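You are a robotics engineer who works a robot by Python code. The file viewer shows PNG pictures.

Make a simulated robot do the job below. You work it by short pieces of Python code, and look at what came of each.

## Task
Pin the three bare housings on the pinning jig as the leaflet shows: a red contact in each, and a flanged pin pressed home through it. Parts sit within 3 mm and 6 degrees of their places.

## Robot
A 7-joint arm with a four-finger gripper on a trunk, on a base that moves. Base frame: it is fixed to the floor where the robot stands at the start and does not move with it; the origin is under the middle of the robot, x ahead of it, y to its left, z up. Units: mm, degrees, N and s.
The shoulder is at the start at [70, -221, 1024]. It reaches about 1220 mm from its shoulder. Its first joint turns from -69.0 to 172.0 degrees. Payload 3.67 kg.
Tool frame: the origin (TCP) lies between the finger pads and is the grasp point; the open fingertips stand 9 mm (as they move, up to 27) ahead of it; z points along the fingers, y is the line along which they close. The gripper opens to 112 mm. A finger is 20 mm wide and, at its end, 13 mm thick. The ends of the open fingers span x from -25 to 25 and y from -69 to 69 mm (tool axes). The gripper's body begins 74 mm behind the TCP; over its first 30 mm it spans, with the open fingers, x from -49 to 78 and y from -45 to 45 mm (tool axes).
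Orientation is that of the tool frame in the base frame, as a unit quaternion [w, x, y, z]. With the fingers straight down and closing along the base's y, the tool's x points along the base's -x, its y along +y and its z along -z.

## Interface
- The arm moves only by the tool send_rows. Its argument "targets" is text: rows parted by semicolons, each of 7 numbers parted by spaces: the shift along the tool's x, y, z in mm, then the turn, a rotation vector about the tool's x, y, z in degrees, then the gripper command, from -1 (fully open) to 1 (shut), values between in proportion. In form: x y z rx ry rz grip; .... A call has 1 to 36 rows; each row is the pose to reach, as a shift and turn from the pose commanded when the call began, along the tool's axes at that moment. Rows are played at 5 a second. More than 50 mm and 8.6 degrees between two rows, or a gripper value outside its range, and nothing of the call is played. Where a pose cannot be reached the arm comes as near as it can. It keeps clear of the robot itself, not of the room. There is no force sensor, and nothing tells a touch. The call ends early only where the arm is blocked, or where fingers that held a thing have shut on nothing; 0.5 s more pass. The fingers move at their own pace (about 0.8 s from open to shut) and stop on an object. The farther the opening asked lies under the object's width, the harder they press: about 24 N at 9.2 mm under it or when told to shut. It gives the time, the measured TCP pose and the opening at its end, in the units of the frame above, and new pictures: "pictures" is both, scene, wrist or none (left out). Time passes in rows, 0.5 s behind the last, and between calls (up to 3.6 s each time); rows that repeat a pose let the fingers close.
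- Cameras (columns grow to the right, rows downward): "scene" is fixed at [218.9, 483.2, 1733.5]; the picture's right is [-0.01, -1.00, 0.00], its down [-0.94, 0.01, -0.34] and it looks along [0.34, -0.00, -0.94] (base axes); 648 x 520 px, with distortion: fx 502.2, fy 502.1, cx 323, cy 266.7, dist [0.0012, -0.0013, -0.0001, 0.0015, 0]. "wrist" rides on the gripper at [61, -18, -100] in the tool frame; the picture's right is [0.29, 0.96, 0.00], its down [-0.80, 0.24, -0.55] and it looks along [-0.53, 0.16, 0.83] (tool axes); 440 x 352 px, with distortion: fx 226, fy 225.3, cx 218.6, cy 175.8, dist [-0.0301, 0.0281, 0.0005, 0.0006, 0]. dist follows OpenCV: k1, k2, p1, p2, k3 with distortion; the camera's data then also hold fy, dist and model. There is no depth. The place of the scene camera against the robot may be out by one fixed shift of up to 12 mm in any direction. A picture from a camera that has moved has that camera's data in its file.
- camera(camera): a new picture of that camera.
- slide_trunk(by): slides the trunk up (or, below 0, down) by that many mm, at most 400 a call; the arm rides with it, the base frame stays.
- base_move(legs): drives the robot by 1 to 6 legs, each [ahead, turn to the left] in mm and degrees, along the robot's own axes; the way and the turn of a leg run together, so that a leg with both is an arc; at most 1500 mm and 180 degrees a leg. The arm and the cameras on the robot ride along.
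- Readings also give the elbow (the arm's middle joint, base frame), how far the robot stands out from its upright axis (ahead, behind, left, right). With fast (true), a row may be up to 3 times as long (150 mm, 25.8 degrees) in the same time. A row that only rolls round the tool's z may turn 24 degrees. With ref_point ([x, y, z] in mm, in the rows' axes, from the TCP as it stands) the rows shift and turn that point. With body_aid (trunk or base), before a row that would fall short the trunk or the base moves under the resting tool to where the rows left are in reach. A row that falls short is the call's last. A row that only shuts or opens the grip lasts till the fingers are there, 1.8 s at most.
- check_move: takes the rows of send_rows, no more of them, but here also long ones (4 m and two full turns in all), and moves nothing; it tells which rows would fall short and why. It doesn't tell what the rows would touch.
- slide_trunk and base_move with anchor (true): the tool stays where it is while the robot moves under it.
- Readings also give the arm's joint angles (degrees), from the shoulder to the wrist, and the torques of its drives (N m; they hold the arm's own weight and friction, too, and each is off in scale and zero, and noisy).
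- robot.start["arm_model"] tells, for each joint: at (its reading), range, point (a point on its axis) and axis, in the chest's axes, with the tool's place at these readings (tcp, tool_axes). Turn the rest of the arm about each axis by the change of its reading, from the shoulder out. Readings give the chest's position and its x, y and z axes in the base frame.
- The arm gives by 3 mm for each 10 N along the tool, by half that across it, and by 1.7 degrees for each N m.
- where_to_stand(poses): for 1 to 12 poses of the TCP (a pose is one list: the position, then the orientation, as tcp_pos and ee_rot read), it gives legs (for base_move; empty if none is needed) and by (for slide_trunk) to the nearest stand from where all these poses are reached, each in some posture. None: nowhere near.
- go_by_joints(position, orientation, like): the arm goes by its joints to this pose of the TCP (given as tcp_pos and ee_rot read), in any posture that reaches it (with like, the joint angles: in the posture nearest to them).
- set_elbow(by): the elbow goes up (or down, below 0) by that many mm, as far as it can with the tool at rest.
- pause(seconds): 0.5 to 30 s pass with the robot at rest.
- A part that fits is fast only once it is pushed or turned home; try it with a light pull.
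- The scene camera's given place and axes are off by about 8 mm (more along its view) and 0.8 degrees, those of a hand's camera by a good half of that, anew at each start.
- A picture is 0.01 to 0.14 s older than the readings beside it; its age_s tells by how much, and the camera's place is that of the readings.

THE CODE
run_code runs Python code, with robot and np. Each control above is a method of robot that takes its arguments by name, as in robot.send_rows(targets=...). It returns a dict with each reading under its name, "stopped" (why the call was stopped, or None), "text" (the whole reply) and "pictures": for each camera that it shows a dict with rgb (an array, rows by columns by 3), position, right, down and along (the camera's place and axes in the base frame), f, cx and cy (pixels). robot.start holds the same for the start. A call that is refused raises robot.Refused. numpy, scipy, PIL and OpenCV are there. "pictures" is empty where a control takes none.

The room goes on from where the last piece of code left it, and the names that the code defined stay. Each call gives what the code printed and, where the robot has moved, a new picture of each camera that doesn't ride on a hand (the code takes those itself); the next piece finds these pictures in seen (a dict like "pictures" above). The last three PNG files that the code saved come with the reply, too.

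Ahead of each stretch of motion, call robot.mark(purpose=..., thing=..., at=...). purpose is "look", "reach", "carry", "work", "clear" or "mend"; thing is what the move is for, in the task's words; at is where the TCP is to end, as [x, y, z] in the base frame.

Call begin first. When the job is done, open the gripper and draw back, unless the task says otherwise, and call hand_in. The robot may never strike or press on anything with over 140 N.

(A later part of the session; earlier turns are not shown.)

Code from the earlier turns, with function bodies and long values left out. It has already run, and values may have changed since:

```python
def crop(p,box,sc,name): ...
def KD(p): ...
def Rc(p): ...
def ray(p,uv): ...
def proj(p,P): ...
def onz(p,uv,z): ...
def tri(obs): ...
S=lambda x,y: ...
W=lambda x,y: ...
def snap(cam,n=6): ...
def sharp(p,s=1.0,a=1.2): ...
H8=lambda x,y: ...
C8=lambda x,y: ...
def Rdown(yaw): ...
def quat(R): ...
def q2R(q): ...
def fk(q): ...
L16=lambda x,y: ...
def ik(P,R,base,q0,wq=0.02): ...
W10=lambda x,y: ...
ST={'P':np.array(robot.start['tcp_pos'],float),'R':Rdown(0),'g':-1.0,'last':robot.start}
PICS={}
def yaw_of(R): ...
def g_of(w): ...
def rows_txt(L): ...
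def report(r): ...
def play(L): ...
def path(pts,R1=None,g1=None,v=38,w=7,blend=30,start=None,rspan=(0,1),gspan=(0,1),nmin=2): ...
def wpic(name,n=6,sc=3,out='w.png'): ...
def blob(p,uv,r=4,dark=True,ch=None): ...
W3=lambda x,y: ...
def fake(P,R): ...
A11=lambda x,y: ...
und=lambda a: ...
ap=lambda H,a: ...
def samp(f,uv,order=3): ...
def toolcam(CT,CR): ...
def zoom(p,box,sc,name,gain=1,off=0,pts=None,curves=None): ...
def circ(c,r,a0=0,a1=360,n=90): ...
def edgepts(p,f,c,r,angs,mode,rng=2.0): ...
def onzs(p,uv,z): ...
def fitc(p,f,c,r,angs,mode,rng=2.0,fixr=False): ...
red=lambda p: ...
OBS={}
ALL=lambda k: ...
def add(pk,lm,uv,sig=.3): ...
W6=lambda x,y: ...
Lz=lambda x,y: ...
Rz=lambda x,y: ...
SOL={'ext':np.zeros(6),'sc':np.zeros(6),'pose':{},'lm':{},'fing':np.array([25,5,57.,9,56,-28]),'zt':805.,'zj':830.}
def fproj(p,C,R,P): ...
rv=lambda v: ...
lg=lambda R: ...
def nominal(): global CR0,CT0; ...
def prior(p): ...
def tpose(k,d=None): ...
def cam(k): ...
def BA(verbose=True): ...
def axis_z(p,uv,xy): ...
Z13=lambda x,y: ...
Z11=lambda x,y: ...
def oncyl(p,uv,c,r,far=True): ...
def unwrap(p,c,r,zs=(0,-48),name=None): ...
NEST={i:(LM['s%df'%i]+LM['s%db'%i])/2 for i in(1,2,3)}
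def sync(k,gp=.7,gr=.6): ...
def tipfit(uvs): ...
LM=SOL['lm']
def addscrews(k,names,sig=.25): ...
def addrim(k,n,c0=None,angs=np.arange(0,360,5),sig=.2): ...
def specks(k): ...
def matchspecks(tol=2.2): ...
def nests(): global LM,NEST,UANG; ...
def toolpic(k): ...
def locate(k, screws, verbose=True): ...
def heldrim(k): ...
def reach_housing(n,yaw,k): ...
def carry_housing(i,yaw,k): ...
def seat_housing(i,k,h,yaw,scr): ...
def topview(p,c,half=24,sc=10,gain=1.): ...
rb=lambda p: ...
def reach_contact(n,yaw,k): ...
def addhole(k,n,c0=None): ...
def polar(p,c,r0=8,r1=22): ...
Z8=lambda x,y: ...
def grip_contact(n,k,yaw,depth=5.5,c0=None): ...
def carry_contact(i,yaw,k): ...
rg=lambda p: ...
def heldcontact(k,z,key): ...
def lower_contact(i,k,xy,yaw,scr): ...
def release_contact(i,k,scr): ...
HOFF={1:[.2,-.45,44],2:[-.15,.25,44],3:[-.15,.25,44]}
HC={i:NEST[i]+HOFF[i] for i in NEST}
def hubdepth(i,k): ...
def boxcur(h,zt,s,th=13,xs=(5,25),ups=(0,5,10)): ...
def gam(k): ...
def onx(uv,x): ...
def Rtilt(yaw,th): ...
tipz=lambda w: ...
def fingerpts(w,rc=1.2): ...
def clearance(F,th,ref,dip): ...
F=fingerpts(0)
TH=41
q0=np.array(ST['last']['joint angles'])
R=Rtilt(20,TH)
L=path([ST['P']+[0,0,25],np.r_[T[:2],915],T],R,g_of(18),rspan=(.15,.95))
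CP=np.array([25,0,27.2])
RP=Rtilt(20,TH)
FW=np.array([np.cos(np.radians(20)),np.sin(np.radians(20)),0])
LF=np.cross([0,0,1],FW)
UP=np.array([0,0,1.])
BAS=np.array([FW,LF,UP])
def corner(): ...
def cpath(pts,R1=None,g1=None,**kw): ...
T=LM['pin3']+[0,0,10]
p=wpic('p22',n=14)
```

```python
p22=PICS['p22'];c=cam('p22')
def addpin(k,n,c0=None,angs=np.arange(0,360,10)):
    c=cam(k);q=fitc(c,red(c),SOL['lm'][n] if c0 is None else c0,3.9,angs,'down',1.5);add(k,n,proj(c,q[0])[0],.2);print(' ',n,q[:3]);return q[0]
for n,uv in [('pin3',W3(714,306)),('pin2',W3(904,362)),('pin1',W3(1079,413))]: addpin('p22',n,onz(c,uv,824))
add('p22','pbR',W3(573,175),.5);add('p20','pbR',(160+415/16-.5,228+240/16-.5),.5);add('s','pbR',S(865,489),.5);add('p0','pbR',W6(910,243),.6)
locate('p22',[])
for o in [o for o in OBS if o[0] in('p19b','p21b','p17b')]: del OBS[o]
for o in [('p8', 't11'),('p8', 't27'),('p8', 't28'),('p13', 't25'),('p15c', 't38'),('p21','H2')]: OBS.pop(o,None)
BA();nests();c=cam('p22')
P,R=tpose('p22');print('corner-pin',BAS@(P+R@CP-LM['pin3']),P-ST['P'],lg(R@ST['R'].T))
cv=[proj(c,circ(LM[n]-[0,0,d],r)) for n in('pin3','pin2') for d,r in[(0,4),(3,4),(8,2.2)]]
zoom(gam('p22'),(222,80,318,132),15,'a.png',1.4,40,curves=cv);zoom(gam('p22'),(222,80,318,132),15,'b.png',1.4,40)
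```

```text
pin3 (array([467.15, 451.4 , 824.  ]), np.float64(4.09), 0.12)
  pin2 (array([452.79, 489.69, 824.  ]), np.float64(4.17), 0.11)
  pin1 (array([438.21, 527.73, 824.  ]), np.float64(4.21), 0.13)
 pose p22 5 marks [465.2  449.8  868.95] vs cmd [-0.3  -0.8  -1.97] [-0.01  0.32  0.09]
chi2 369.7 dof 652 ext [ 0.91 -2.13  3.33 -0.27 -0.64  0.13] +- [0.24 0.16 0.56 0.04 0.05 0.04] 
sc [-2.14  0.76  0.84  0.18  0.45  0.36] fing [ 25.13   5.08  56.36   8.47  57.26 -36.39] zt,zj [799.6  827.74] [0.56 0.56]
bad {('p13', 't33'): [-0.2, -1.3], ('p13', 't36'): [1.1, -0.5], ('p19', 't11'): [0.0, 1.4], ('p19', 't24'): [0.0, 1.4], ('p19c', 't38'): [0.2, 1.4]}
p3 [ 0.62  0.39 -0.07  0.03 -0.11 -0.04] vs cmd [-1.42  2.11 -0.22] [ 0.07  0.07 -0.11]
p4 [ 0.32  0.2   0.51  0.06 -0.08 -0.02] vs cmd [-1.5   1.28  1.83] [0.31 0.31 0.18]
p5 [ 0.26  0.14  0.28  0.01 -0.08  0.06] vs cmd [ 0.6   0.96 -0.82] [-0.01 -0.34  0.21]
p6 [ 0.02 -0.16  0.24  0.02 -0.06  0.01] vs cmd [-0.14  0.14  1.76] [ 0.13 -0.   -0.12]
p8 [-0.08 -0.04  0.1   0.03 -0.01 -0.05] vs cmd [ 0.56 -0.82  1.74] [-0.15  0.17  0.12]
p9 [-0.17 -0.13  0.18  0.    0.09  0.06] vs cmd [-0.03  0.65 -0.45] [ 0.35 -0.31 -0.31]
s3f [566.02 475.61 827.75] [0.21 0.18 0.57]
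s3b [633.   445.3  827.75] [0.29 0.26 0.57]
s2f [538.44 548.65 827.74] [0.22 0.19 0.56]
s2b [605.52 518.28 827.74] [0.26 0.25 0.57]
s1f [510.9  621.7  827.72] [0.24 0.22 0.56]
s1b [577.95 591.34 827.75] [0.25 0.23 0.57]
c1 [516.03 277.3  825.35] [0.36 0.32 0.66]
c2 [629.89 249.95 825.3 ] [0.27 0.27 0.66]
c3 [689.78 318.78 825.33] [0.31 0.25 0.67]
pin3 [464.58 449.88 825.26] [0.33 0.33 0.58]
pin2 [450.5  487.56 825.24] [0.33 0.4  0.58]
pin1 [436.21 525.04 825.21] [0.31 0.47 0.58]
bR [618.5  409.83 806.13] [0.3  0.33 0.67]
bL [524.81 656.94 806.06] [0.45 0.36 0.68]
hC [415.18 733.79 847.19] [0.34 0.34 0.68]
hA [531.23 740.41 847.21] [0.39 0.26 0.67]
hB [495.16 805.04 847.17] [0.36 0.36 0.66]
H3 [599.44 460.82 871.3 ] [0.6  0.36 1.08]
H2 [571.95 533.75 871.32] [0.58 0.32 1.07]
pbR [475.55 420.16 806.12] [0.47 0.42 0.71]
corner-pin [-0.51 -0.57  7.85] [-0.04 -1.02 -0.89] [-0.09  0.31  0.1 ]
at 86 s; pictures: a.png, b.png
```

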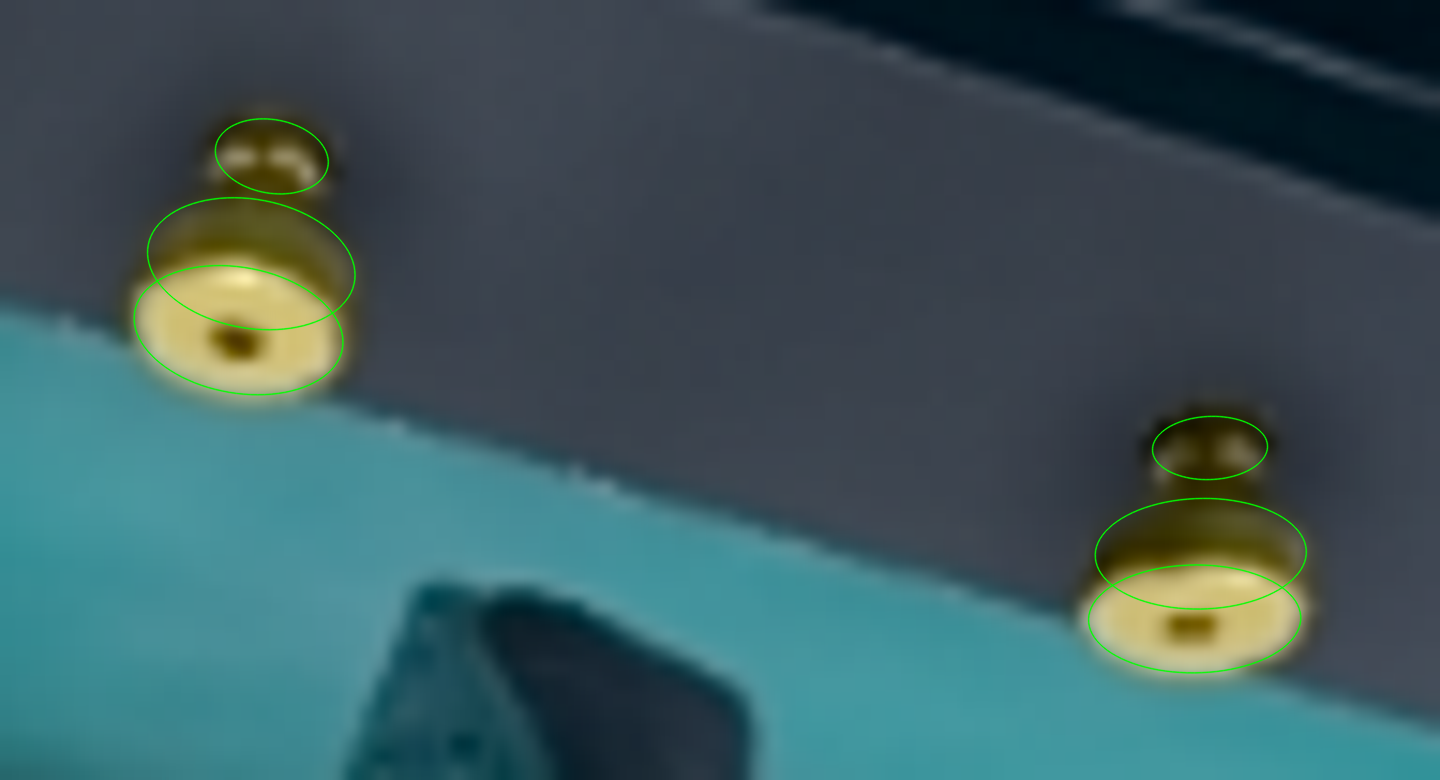

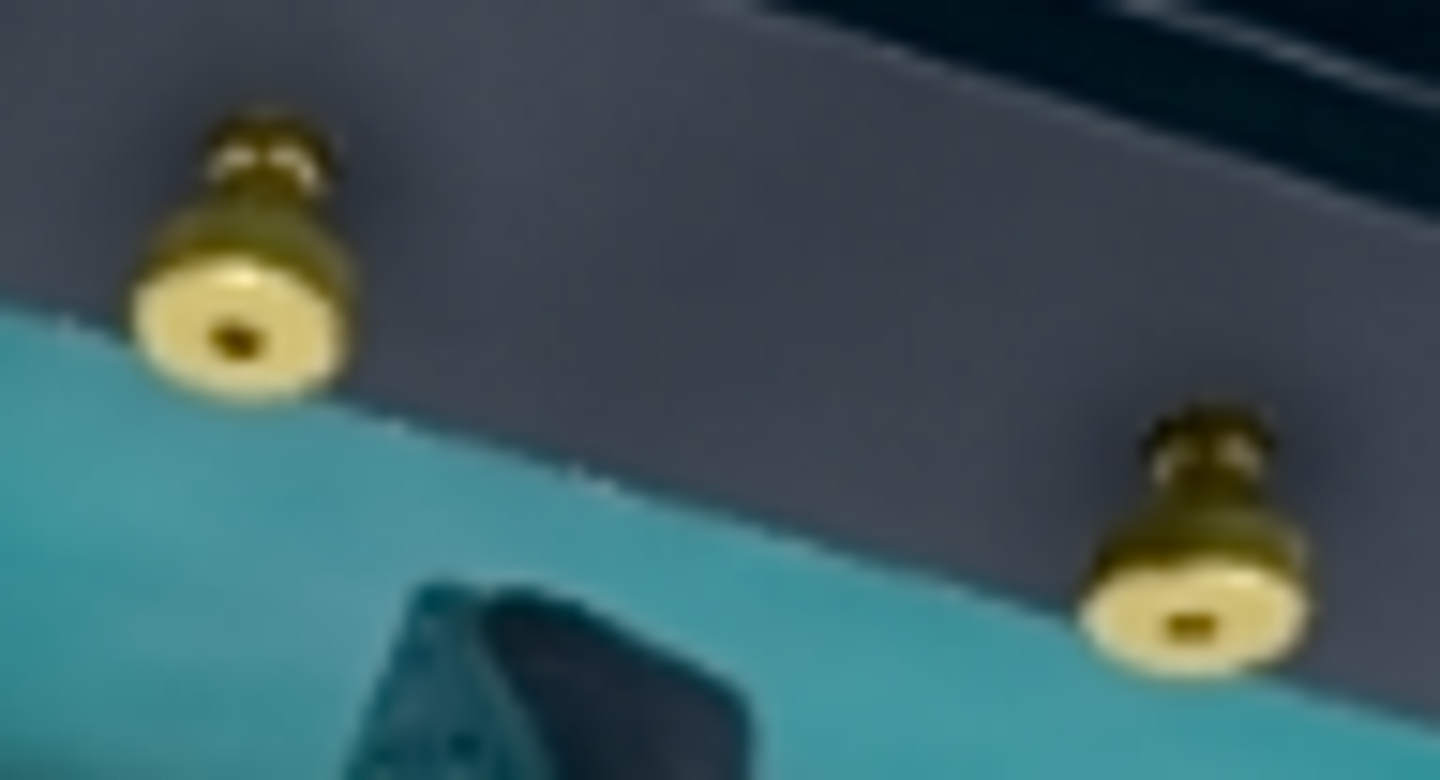

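```python
CP=np.array([25,0,26.3]);tipz=lambda w:27.7-52.96+np.sqrt(53**2-(w/2-16)**2)
def csync(k,gp=1.,gr=.6):
    P,R=tpose(k);c0=corner();dC=P+R@CP-c0;dR=lg(R@ST['R'].T);ST['R']=rv(gr*dR)@ST['R'];ST['P']=c0+gp*dC-ST['R']@CP;print('csync',BAS@dC,dR)
def pinloc(k,names,ref):
    for n in names: addpin(k,n)
    P,R=locate(k,[]);e=BAS@(P+R@CP-LM[ref]);print('corner-pin',e);return e
csync('p22',.8)
T=LM['pin3']-[0,0,4.3]
robot.mark(purpose='reach',thing='flanged pin',at=(T-RP@CP).tolist())
play(cpath([T],RP,v=7))
p=wpic('p23',n=12,out=None);zoom(p,(185,85,275,165),12,'a.png',1.4);e=pinloc('p23',['pin1','pin2','pin3'],'pin3')
```

```text
csync [-0.59 -0.94 -0.88] [-0.09  0.31  0.1 ]
t 87.3 tcp [466.7, 451.3, 857.1] cmd [466.1 450.4 857.2] yaw 20.3 rot err [-0.1  -0.27  0.1 ] w 16.9 stopped None
   q [147.1, 8.6, 25.4, 133.3, -102.2, -53.1, 145.5] tau [26.05, 2.29, 3.21, -8.82, -0.7, -0.65, 0.34] chest [-0.5, 0.6, 1023.5]
  pin1 (array([436.71, 524.71, 825.21]), np.float64(4.23), 0.15)
  pin2 (array([450.81, 487.5 , 825.24]), np.float64(4.1), 0.18)
  pin3 (array([465.09, 450.16, 825.26]), np.float64(3.81), 0.12)
 pose p23 5 marks [466.1  450.41 857.4 ] vs cmd [ 0.01 -0.02  0.19] [ 0.   -0.2   0.09]
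corner-pin [ 0.12 -0.07 -4.11]
at 87 s; pictures: scene, a.png
```

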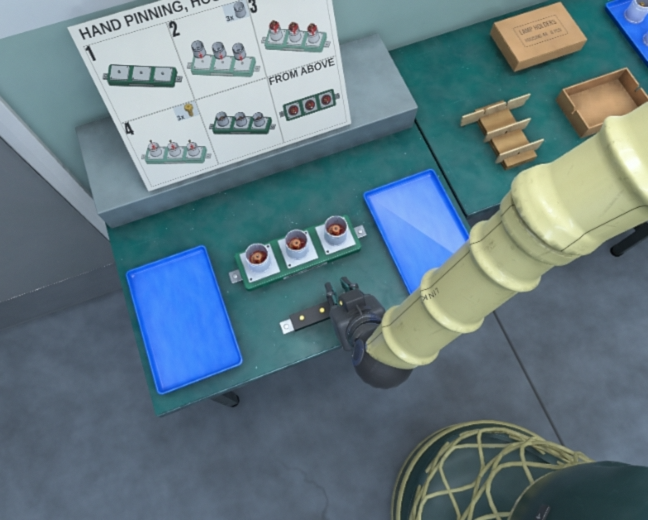

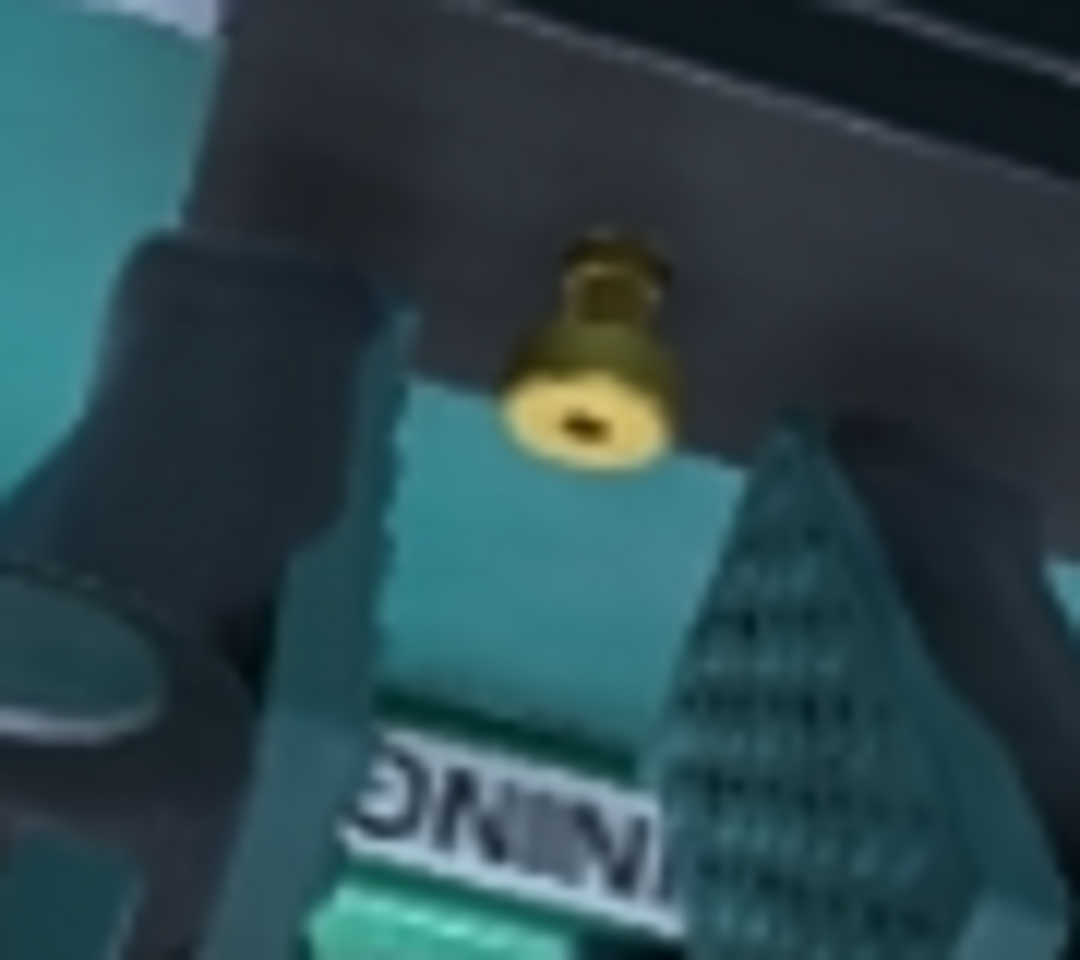

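```python
play([(ST['P'],ST['R'],g_of(2.5))])
p=wpic('p24',n=12,out=None);zoom(p,(195,85,265,145),14,'a.png',1.6);e=pinloc('p24',['pin1','pin2'],'pin3')
HC={i:NEST[i]+HOFF[i] for i in NEST}
if 6<ST['last']['grip_width']<9.5:
    robot.mark(purpose='carry',thing='flanged pin',at=(HC[3]-[0,0,7]-RP@CP).tolist())
    play(cpath([corner()+[0,0,22]],v=8))
    p=wpic('p25',n=16,out=None);zoom(p,(195,85,265,145),14,'b.png',1.6)
```

```text
t 88.2 tcp [466.5, 451.0, 856.9] cmd [466.1 450.4 857.2] yaw 20.1 rot err [-0.06 -0.26 -0.  ] w 7.9 stopped None
   q [147.0, 8.6, 25.4, 133.3, -102.2, -53.1, 145.6] tau [25.34, 1.82, 3.57, -9.09, -0.66, -0.42, 0.33] chest [-0.5, 0.3, 1023.5]
  pin1 (array([436.74, 525.  , 825.21]), np.float64(4.26), 0.27)
  pin2 (array([450.82, 487.64, 825.24]), np.float64(4.07), 0.22)
 pose p24 3 marks [466.13 450.36 857.06] vs cmd [ 0.04 -0.07 -0.15] [-0.03 -0.23  0.05]
corner-pin [ 0.14 -0.14 -4.45]
t 89.2 tcp [467.3, 450.5, 879.1] cmd [466.1 450.4 879.2] yaw 20.2 rot err [-0.16 -0.28 -0.04] w 7.9 stopped None
   q [149.5, 9.2, 25.7, 133.2, -99.4, -52.7, 142.4] tau [24.74, 1.6, 3.15, -11.13, -0.63, -0.63, 0.37] chest [-0.5, 0.3, 1023.5]
at 89 s; pictures: scene, a.png, b.png
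```

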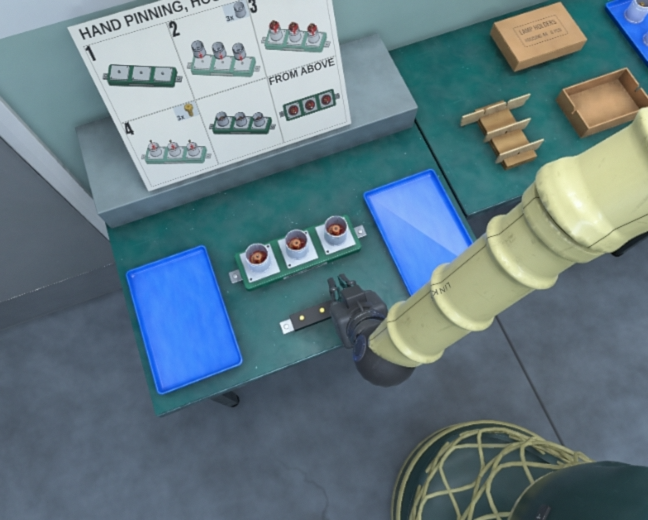

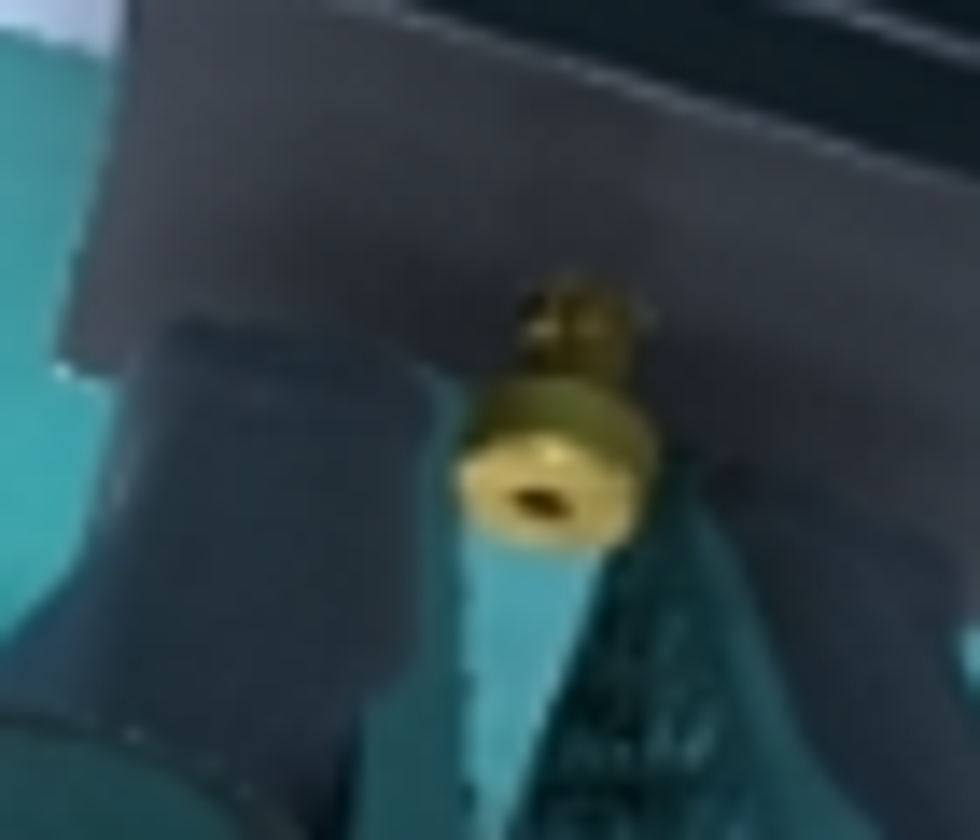

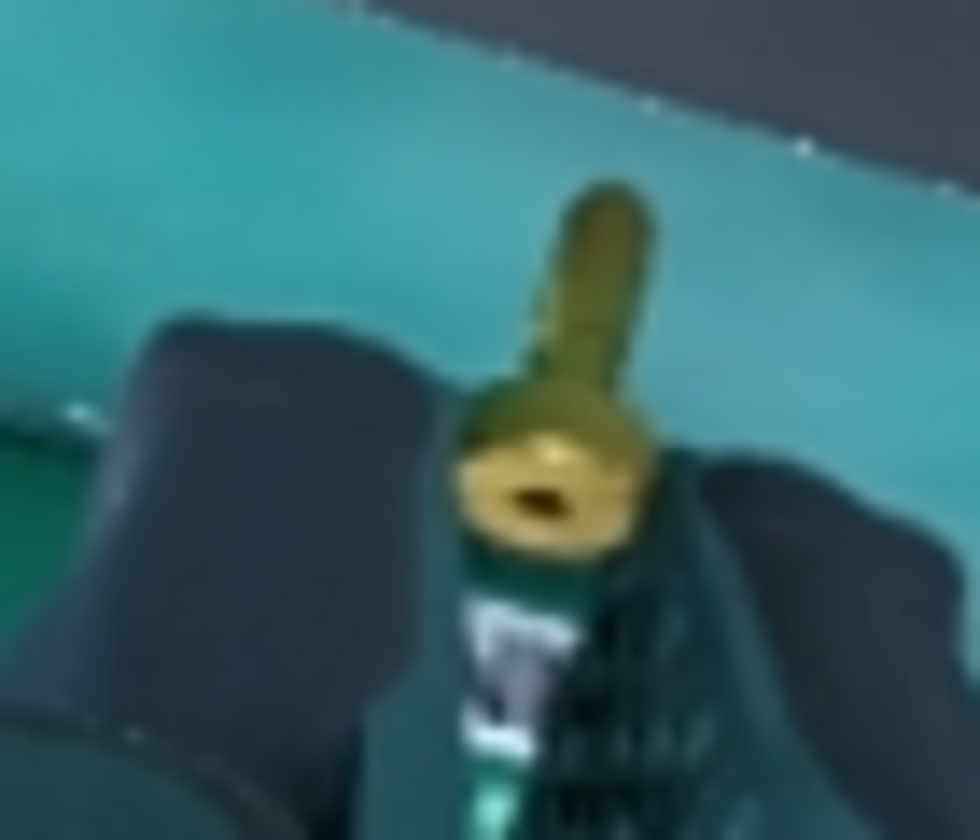

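```python
def tl(v): return CP+RP.T@(BAS.T@np.array(v,float))   # point given as (ahead,left,up) from the corner -> tool frame
def pincam(k):
    t=toolpic(k);M=BAS@RP;t['position']=M@(t['position']-CP);R_=M@Rc(t);t['right'],t['down'],t['along']=R_.T;return t
t=pincam('p25');q=fitc(t,red(t),[0,0,4.3],4,np.arange(0,360,10),'down',1.2);print(q[:3]);top=q[0]
Z14=lambda x,y:(195+x/14-.5,85+y/14-.5)
def onfw(t,uv,x):
    o,d=ray(t,uv);return o+d*(x-o[0])/d[0]
print(onfw(t,Z14(614,180),top[0]),onfw(t,Z14(607,222),top[0]))
zoom(t,(205,88,265,135),20,'a.png',1.6,curves=[proj(t,circ(top-[0,0,d],r)) for d,r in[(0,4.1),(3,4.1),(12.5,2.1),(14,1.2)]])
T=HC[3]+[0,0,3]
play(cpath([np.r_[corner()[:2],897],np.r_[T[:2],897],T],RP,v=30,blend=20))
p=wpic('p26',n=14);zoom(p,(180,65,290,150),11,'b.png',1.2)
```

```text
(array([0.02, 0.32, 4.3 ]), np.float64(3.87), 0.24)
[  0.02   0.46 -10.62] [ 0.02  0.51 -8.63]
t 91.5 tcp [599.8, 462.8, 910.1] cmd [600.9 461.2 911. ] yaw 20.2 rot err [-0.16 -0.28 -0.04] w 7.9 stopped None
   q [151.2, 19.1, 16.5, 125.4, -101.5, -49.1, 126.3] tau [27.1, -6.11, 5.07, -13.04, -0.84, -0.45, 0.37] chest [-0.6, 0.1, 1022.6]
at 91 s; pictures: scene, a.png, w.png, b.png
```

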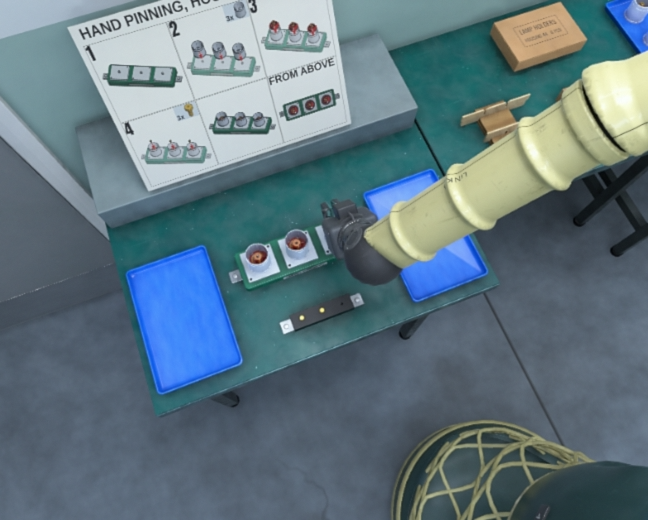

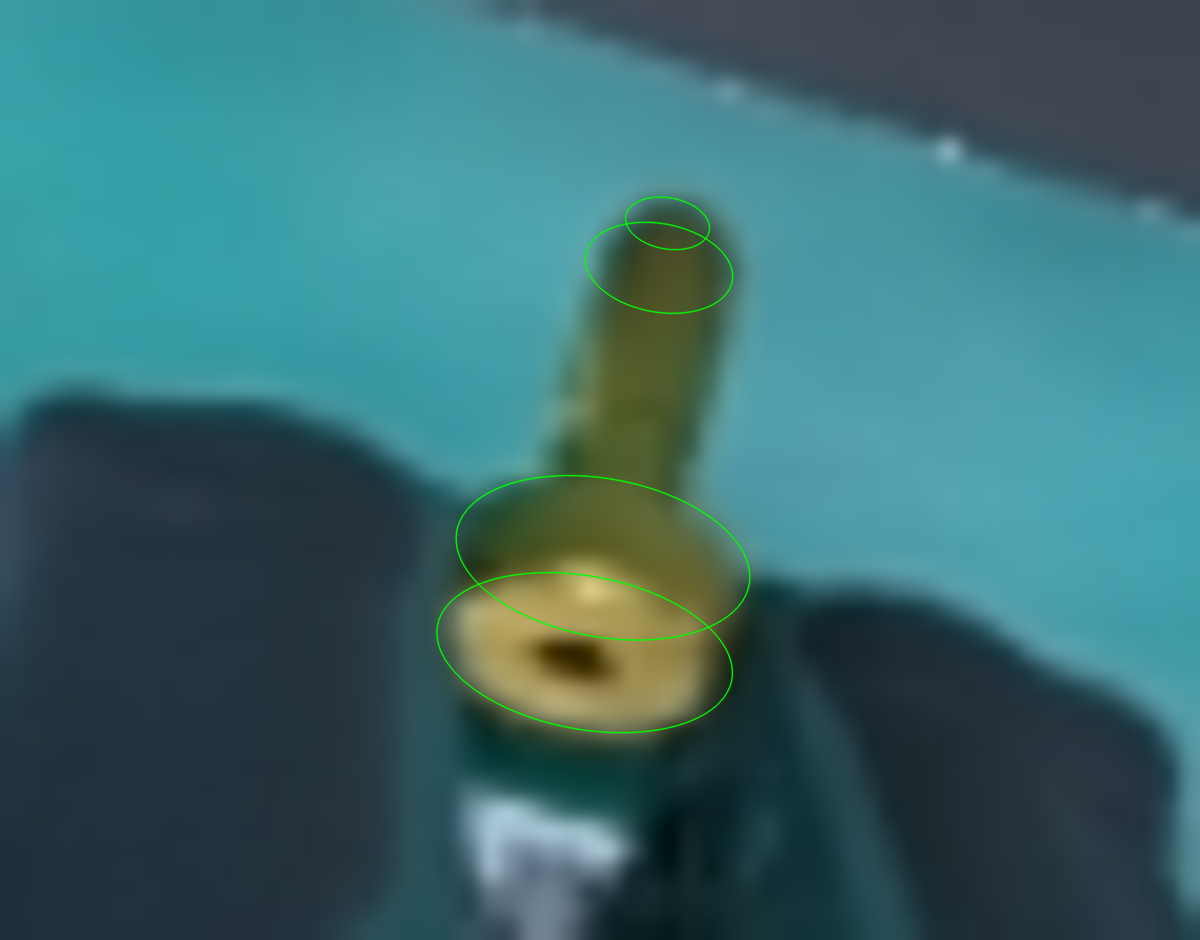

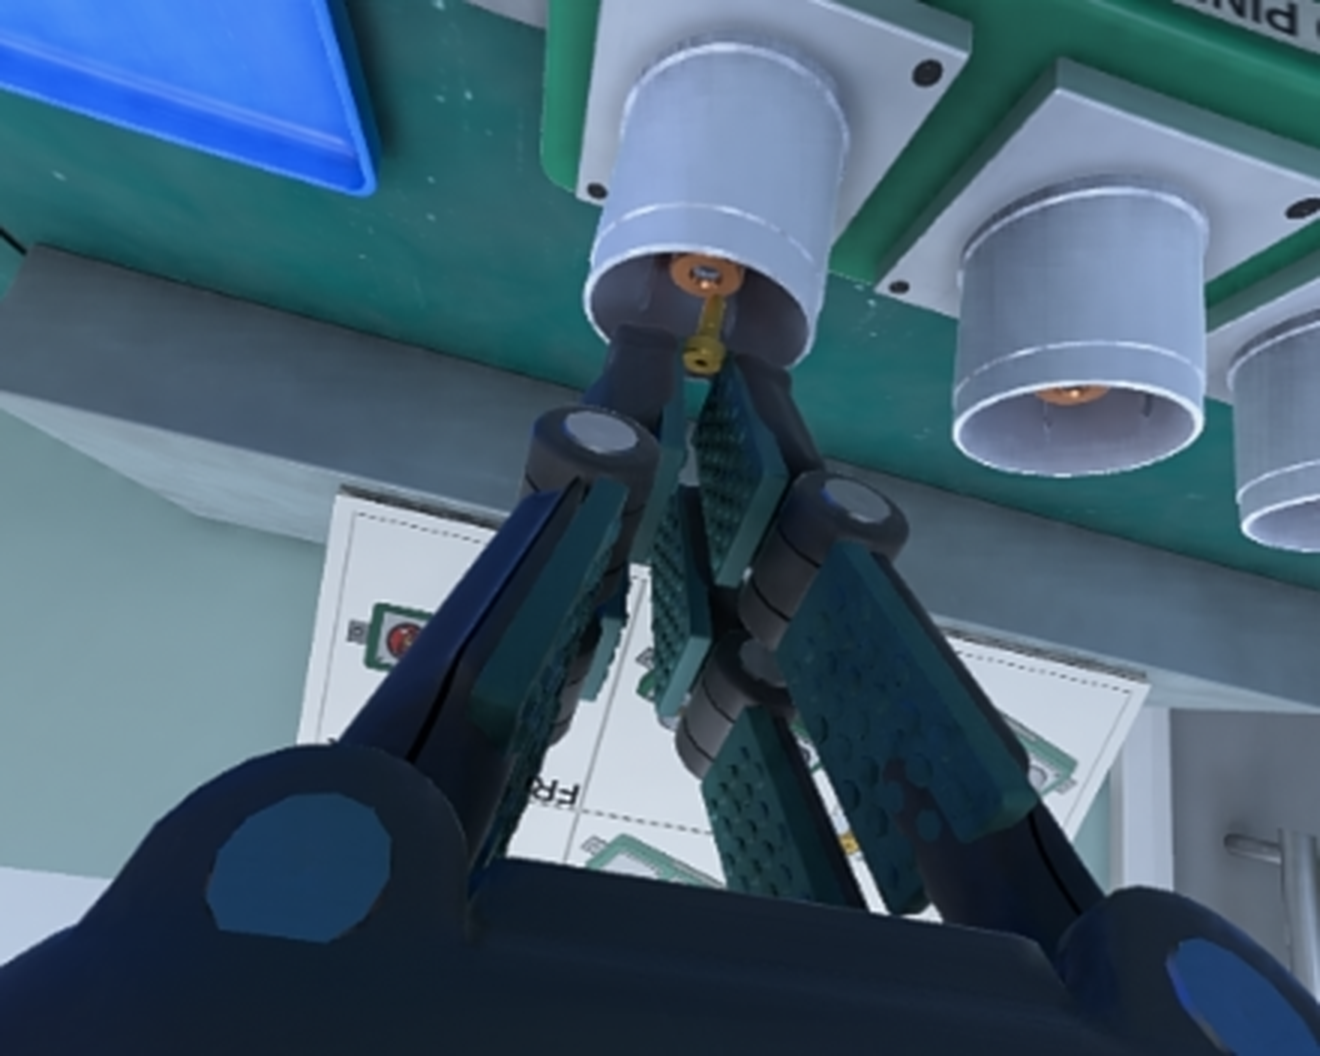

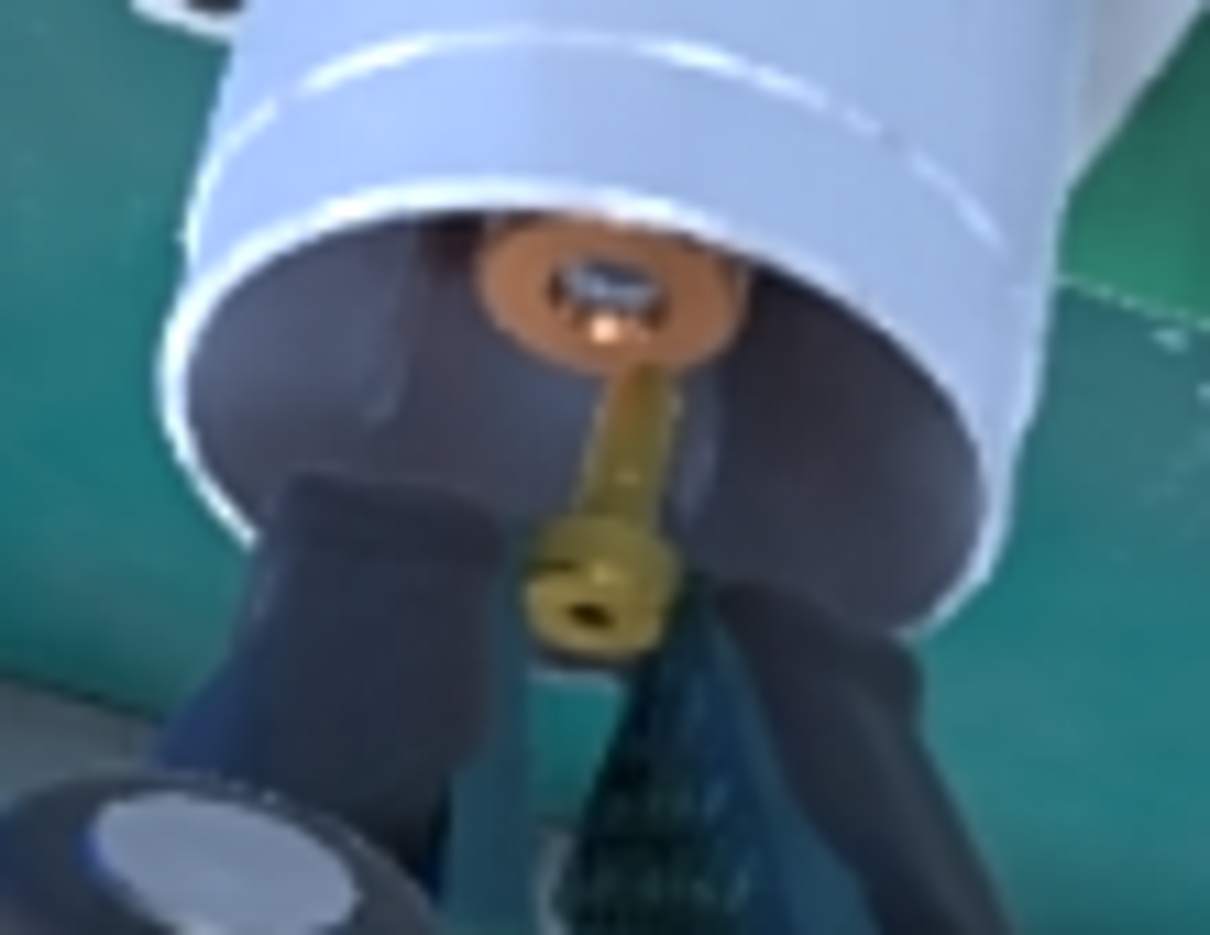

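```python
p26=PICS['p26'];P,R=locate('p26',['s3f','s3b','s2f','s2b'])
def addhub(k,i,angs=np.arange(0,360,8),ch=1):
    c=cam(k);c0=SOL['lm'].get('K%d'%i,HC[i]-[0,0,11.2]);q=fitc(c,c['f32'][...,ch],c0,7.15,angs,'down',1.8);add(k,'K%d'%i,proj(c,q[0])[0],.25);print(' K',i,k,q[:3]);return q[0]
addhub('p21c',3);addhub('p26',3,np.arange(-110,140,6),0);addhub('p19c',2);addhub('p21',2);addhub('p17c',1);addhub('p19',1)
addrim('p26','O3',HC[3],np.arange(70,330,4));addrim('p26','O2',HC[2]);addrim('p21','O2',HC[2]);addrim('p19','O1',HC[1])
addrim('p21c','O3',HC[3],list(range(120,260,5))+list(range(-10,70,5)));addrim('p19c','O1',HC[1],np.arange(0,360,5))
OBS[('p21c','O3')]=(OBS[('p21c','O3')][0],.5)
BA(False);nests();c=cam('p26');P,R=tpose('p26')
for i in(1,2,3): print(i,'hub',BAS@(LM['K%d'%i]-NEST[i]),'rim',BAS@(LM['O%d'%i]-NEST[i]))
TIP=tl([0,.45,-9.7]);print('tip-hole',BAS@(P+R@TIP-LM['K3']),'corner-rim',BAS@(P+R@CP-LM['O3']),lg(R@RP.T))
zoom(p26,(180,65,290,150),11,'b.png',1.2,curves=[proj(c,circ(LM['K3'],7.15)),proj(c,circ(LM['K3'],2.5)),proj(c,circ(LM['O3'],20.85)),proj(c,[P+R@TIP,P+R@TIP-[0,0,4]])])
```

```text
s3f [1.77 0.38] 2.48 0.02
  s3b [1.05 0.28] 2.4 0.05
  s2f [1.75 0.15] 2.53 0.09
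  s2b [1.13 0.32] 2.46 0.06
 pose p26 8 marks [600.46 462.58 910.45] vs cmd [-0.42  1.33 -0.55] [-0.11 -0.24 -0.05]
 K 3 p21c (array([599.78, 459.78, 860.55]), np.float64(7.24), 0.17)
 K 3 p26 (array([599.69, 459.74, 860.55]), np.float64(6.89), 0.12)
 K 2 p19c (array([571.43, 534.32, 860.54]), np.float64(7.19), 0.11)
 K 2 p21 (array([571.54, 534.34, 860.54]), np.float64(7.07), 0.12)
 K 1 p17c (array([545.01, 605.95, 860.54]), np.float64(7.25), 0.12)
 K 1 p19 (array([544.95, 605.75, 860.54]), np.float64(7.1), 0.13)
  O3 (array([599.31, 459.86, 871.75]), np.float64(20.82), 0.11)
  O2 (array([571.29, 533.15, 871.74]), np.float64(20.59), 0.12)
  O2 (array([571.79, 533.9 , 871.74]), np.float64(20.78), 0.06)
  O1 (array([544.86, 606.14, 871.74]), np.float64(20.78), 0.06)
  O3 (array([599.6 , 460.  , 871.75]), np.float64(20.64), 0.11)
  O1 (array([544.92, 606.17, 871.74]), np.float64(20.76), 0.06)
chi2 380.4 dof 696 ext [ 0.95 -2.14  3.23 -0.28 -0.65  0.12] +- [0.22 0.16 0.4  0.04 0.05 0.04] 
sc [-2.73  1.1   0.56  0.16  0.41  0.35] fing [ 25.14   5.09  56.38   8.38  57.3  -36.49] zt,zj [799.74 827.88] [0.39 0.39]
bad {('p13', 't33'): [-0.1, -1.3], ('p13', 't36'): [1.1, -0.5], ('p19', 't11'): [0.0, 1.4], ('p19', 't24'): [0.0, 1.4], ('p19c', 't38'): [0.2, 1.4]}
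1 hub [ 0.34 -0.75 32.63] rim [ 0.48 -0.19 43.52]
2 hub [-0.14  1.   32.63] rim [ 0.09  0.71 43.48]
3 hub [ 0.11 -0.69 32.63] rim [ 0.25 -0.36 43.54]
tip-hole [0.14 2.69 4.  ] corner-rim [-0.03  1.95  2.8 ] [-0.11 -0.25 -0.06]
at 91 s; pictures: b.png
```

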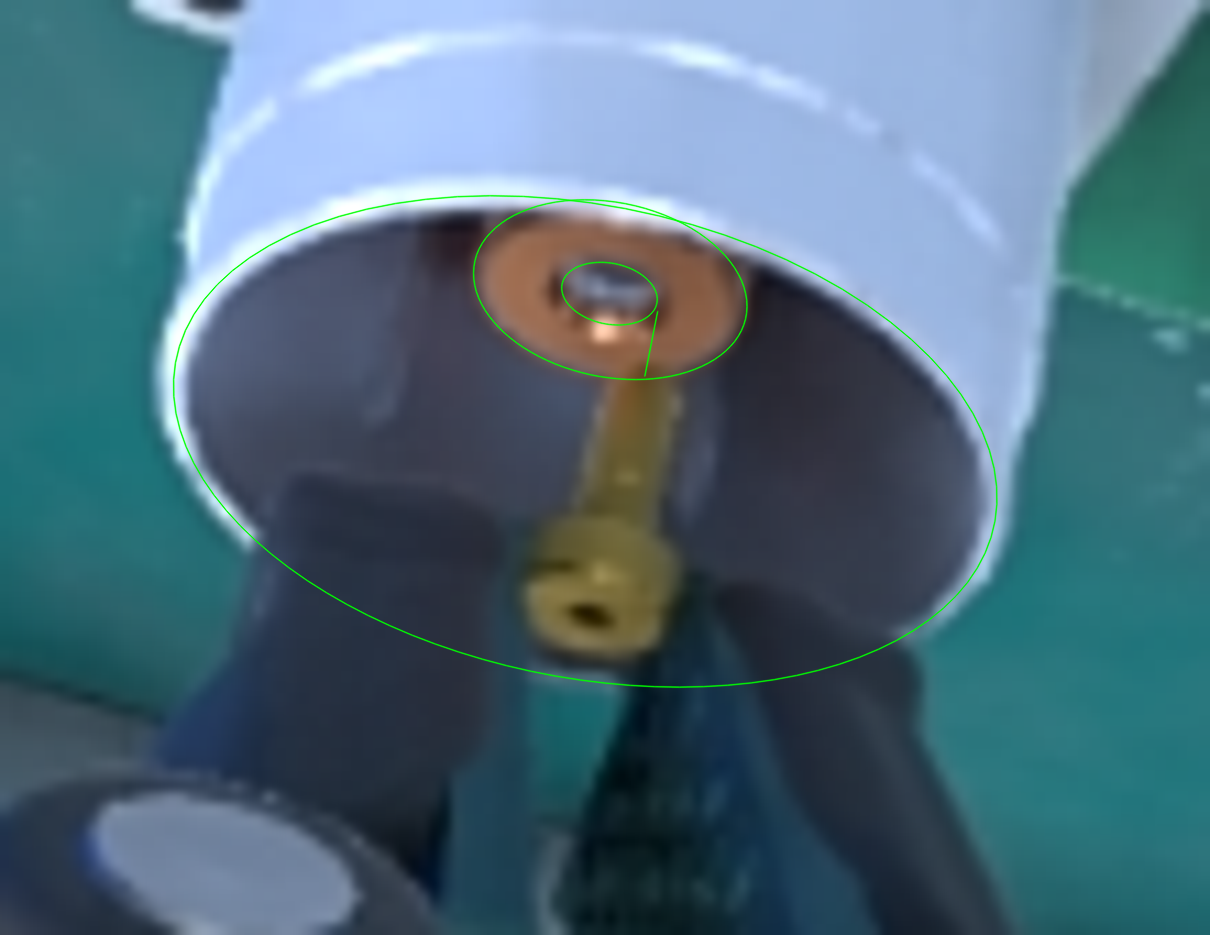

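```python
SCR={3:['s3f','s3b','s2f','s2b'],2:['s2f','s2b','s1f','s1b','s3b'],1:['s1f','s1b','s2b']}
def rel(steps,g=None):
    return [(ST['P']+BAS.T@np.array(s[:3],float),ST['R'],(ST['g'] if g is None else g) if len(s)<4 else g_of(s[3])) for s in steps]
def look(k,i,out='b.png',sc=11):
    import io,contextlib
    p=wpic(k,n=12,out=None)
    with contextlib.redirect_stdout(io.StringIO()): P,R=locate(k,SCR[i])
    c=cam(k);Kk,Oo=LM['K%d'%i],LM['O%d'%i]
    q=fitc(c,red(c),Oo,20.8,np.arange(110,300,4),'ridge',2)
    print(k,'tip-hole',BAS@(P+R@TIP-Kk),'corner-rim',BAS@(P+R@CP-Oo),'corner-cmd',BAS@(P+R@CP-corner()),'rot',BAS@lg(R@RP.T),'rim moved',BAS@(q[0]-Oo),q[1:3])
    if out: zoom(p,(180,75,290,160),sc,out,1.3,curves=[proj(c,circ(Kk,7.15)),proj(c,circ(Oo,20.85))])
    return P,R
play(rel([(0,-1.6,-1.3),(0,-2.5,-3)]));look('p27',3)
```

```text
t 92.2 tcp [601.2, 459.4, 907.3] cmd [601.7 458.9 908. ] yaw 20.2 rot err [-0.16 -0.28 -0.04] w 7.9 stopped None
   q [151.1, 19.2, 16.3, 125.7, -102.2, -49.1, 126.8] tau [26.68, -5.85, 4.79, -12.91, -0.87, -0.37, 0.39] chest [-0.4, -0.2, 1022.5]
p27 tip-hole [0.57 0.15 0.72] corner-rim [ 0.38 -0.59 -0.48] corner-cmd [ 0.67  1.29 -0.81] rot [-0.2  -0.28 -0.06] rim moved [-0.52 -0.13  0.  ] (np.float64(20.69), 0.07)
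at 92 s; pictures: scene, b.png
```

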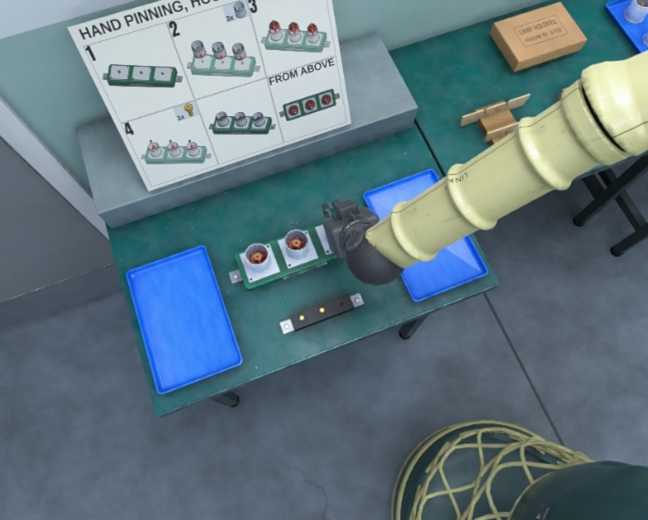

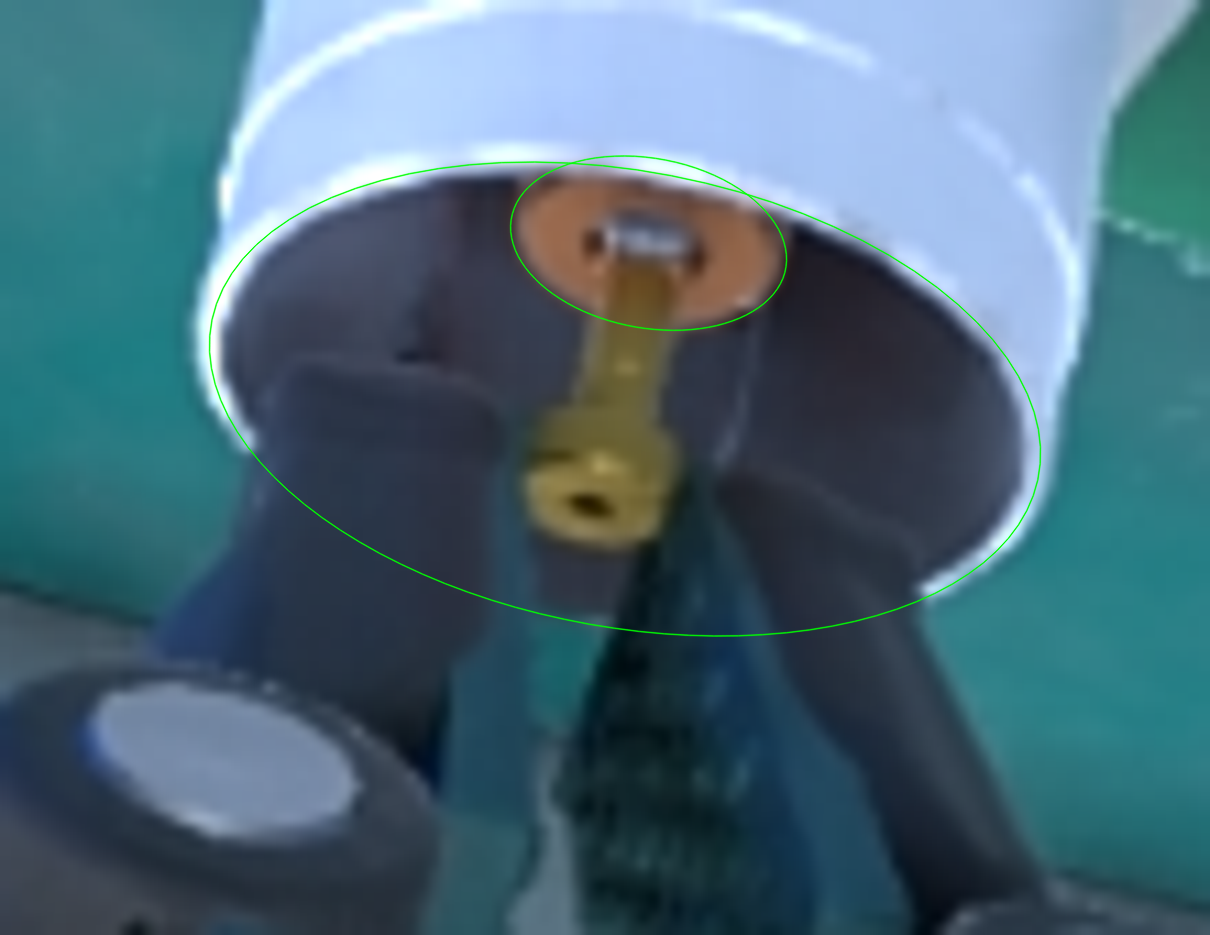

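```python
robot.mark(purpose='work',thing='flanged pin',at=(ST['P']-[0,0,6]).tolist())
play(rel([(-.45,0,-1),(-.5,.05,-2.7),(-.5,.1,-4.5),(-.5,.1,-6)]));look('p28',3)
```

```text
t 93.5 tcp [601.3, 459.7, 904.6] cmd [601.2 458.8 902. ] yaw 20.0 rot err [ 0.14 -0.12  0.08] w 7.9 stopped None
   q [150.7, 19.2, 16.2, 125.8, -103.0, -49.0, 127.8] tau [24.42, -5.69, 3.91, -10.36, -0.4, -0.21, 0.31] chest [-0.6, -0.3, 1022.6]
p28 tip-hole [ 0.01  0.02 -2.96] corner-rim [-0.16 -0.75 -4.17] corner-cmd [0.63 1.02 1.51] rot [ 0.01 -0.23 -0.01] rim moved [-0.35 -0.04  0.  ] (np.float64(20.93), 0.06)
at 93 s; pictures: scene, b.png
```

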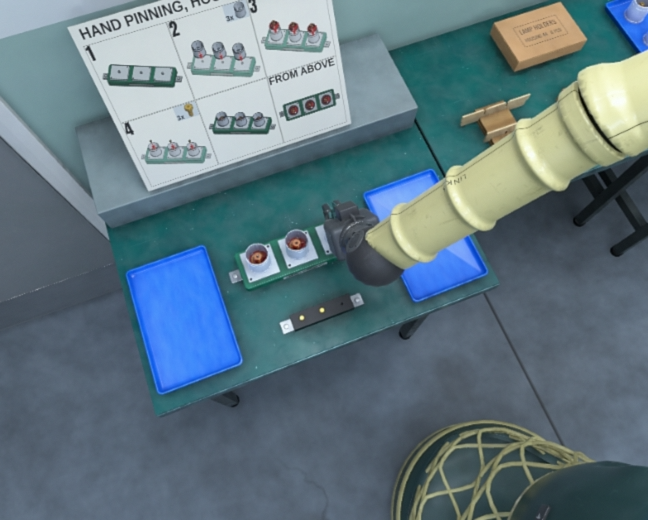

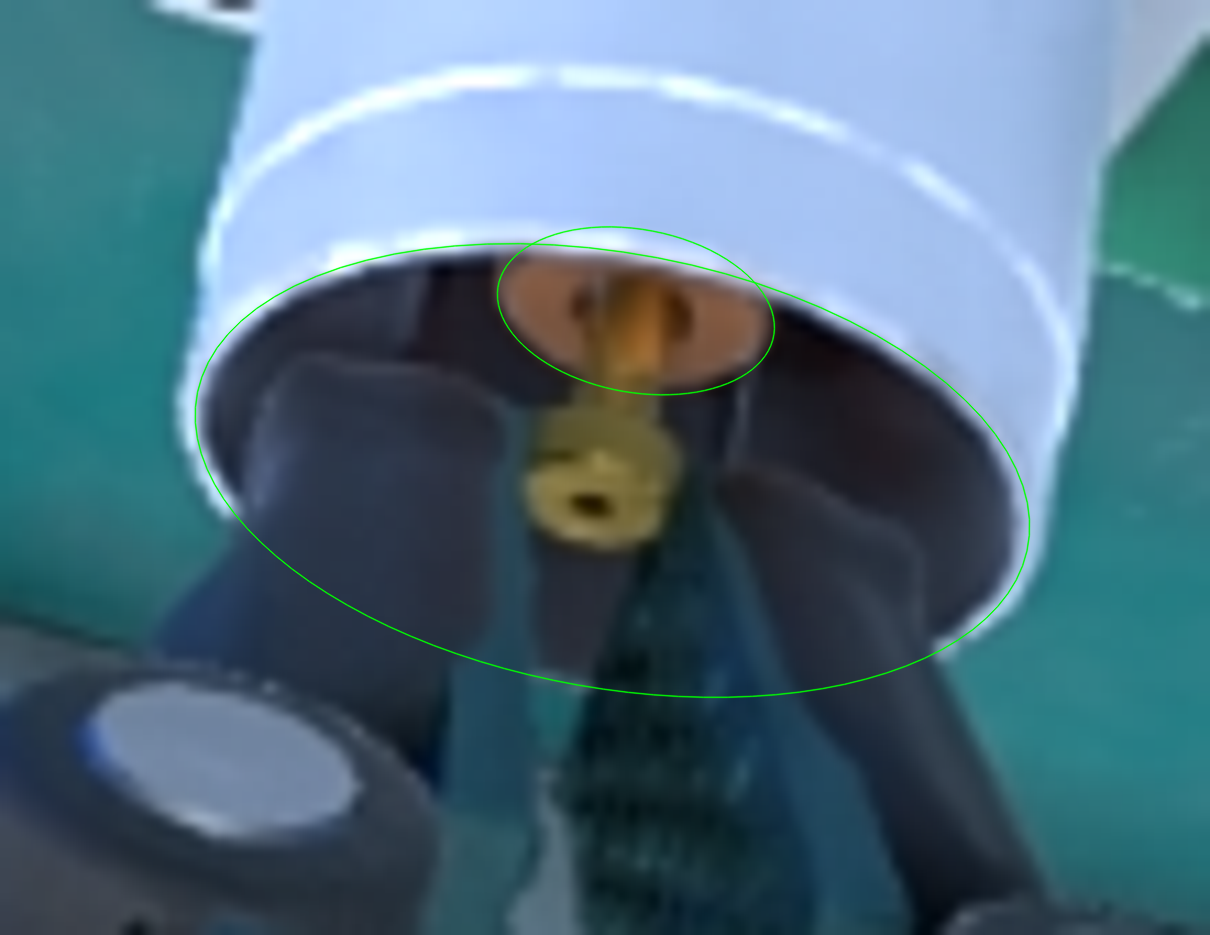

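```python
robot.mark(purpose='work',thing='flanged pin',at=(ST['P']-[0,0,4]).tolist())
play(rel([(.5,.1,-1.3),(.8,.2,-2.7),(1.0,.2,-4)]));look('p29',3)
```

```text
t 94.4 tcp [601.3, 461.3, 900.9] cmd [602.1 459.4 898. ] yaw 19.8 rot err [ 0.13 -0.23 -0.17] w 7.9 stopped None
   q [150.3, 19.1, 16.2, 125.8, -103.5, -49.0, 128.4] tau [22.21, -6.32, 3.63, -8.05, 0.13, 0.18, 0.35] chest [-0.1, -0.4, 1023.4]
p29 tip-hole [ 0.07  0.49 -5.64] corner-rim [-0.11 -0.29 -6.84] corner-cmd [-0.32  1.29  2.83] rot [ 0.05 -0.29 -0.07] rim moved [-0.4   0.08  0.  ] (np.float64(20.93), 0.12)
at 94 s; pictures: scene, b.png
```

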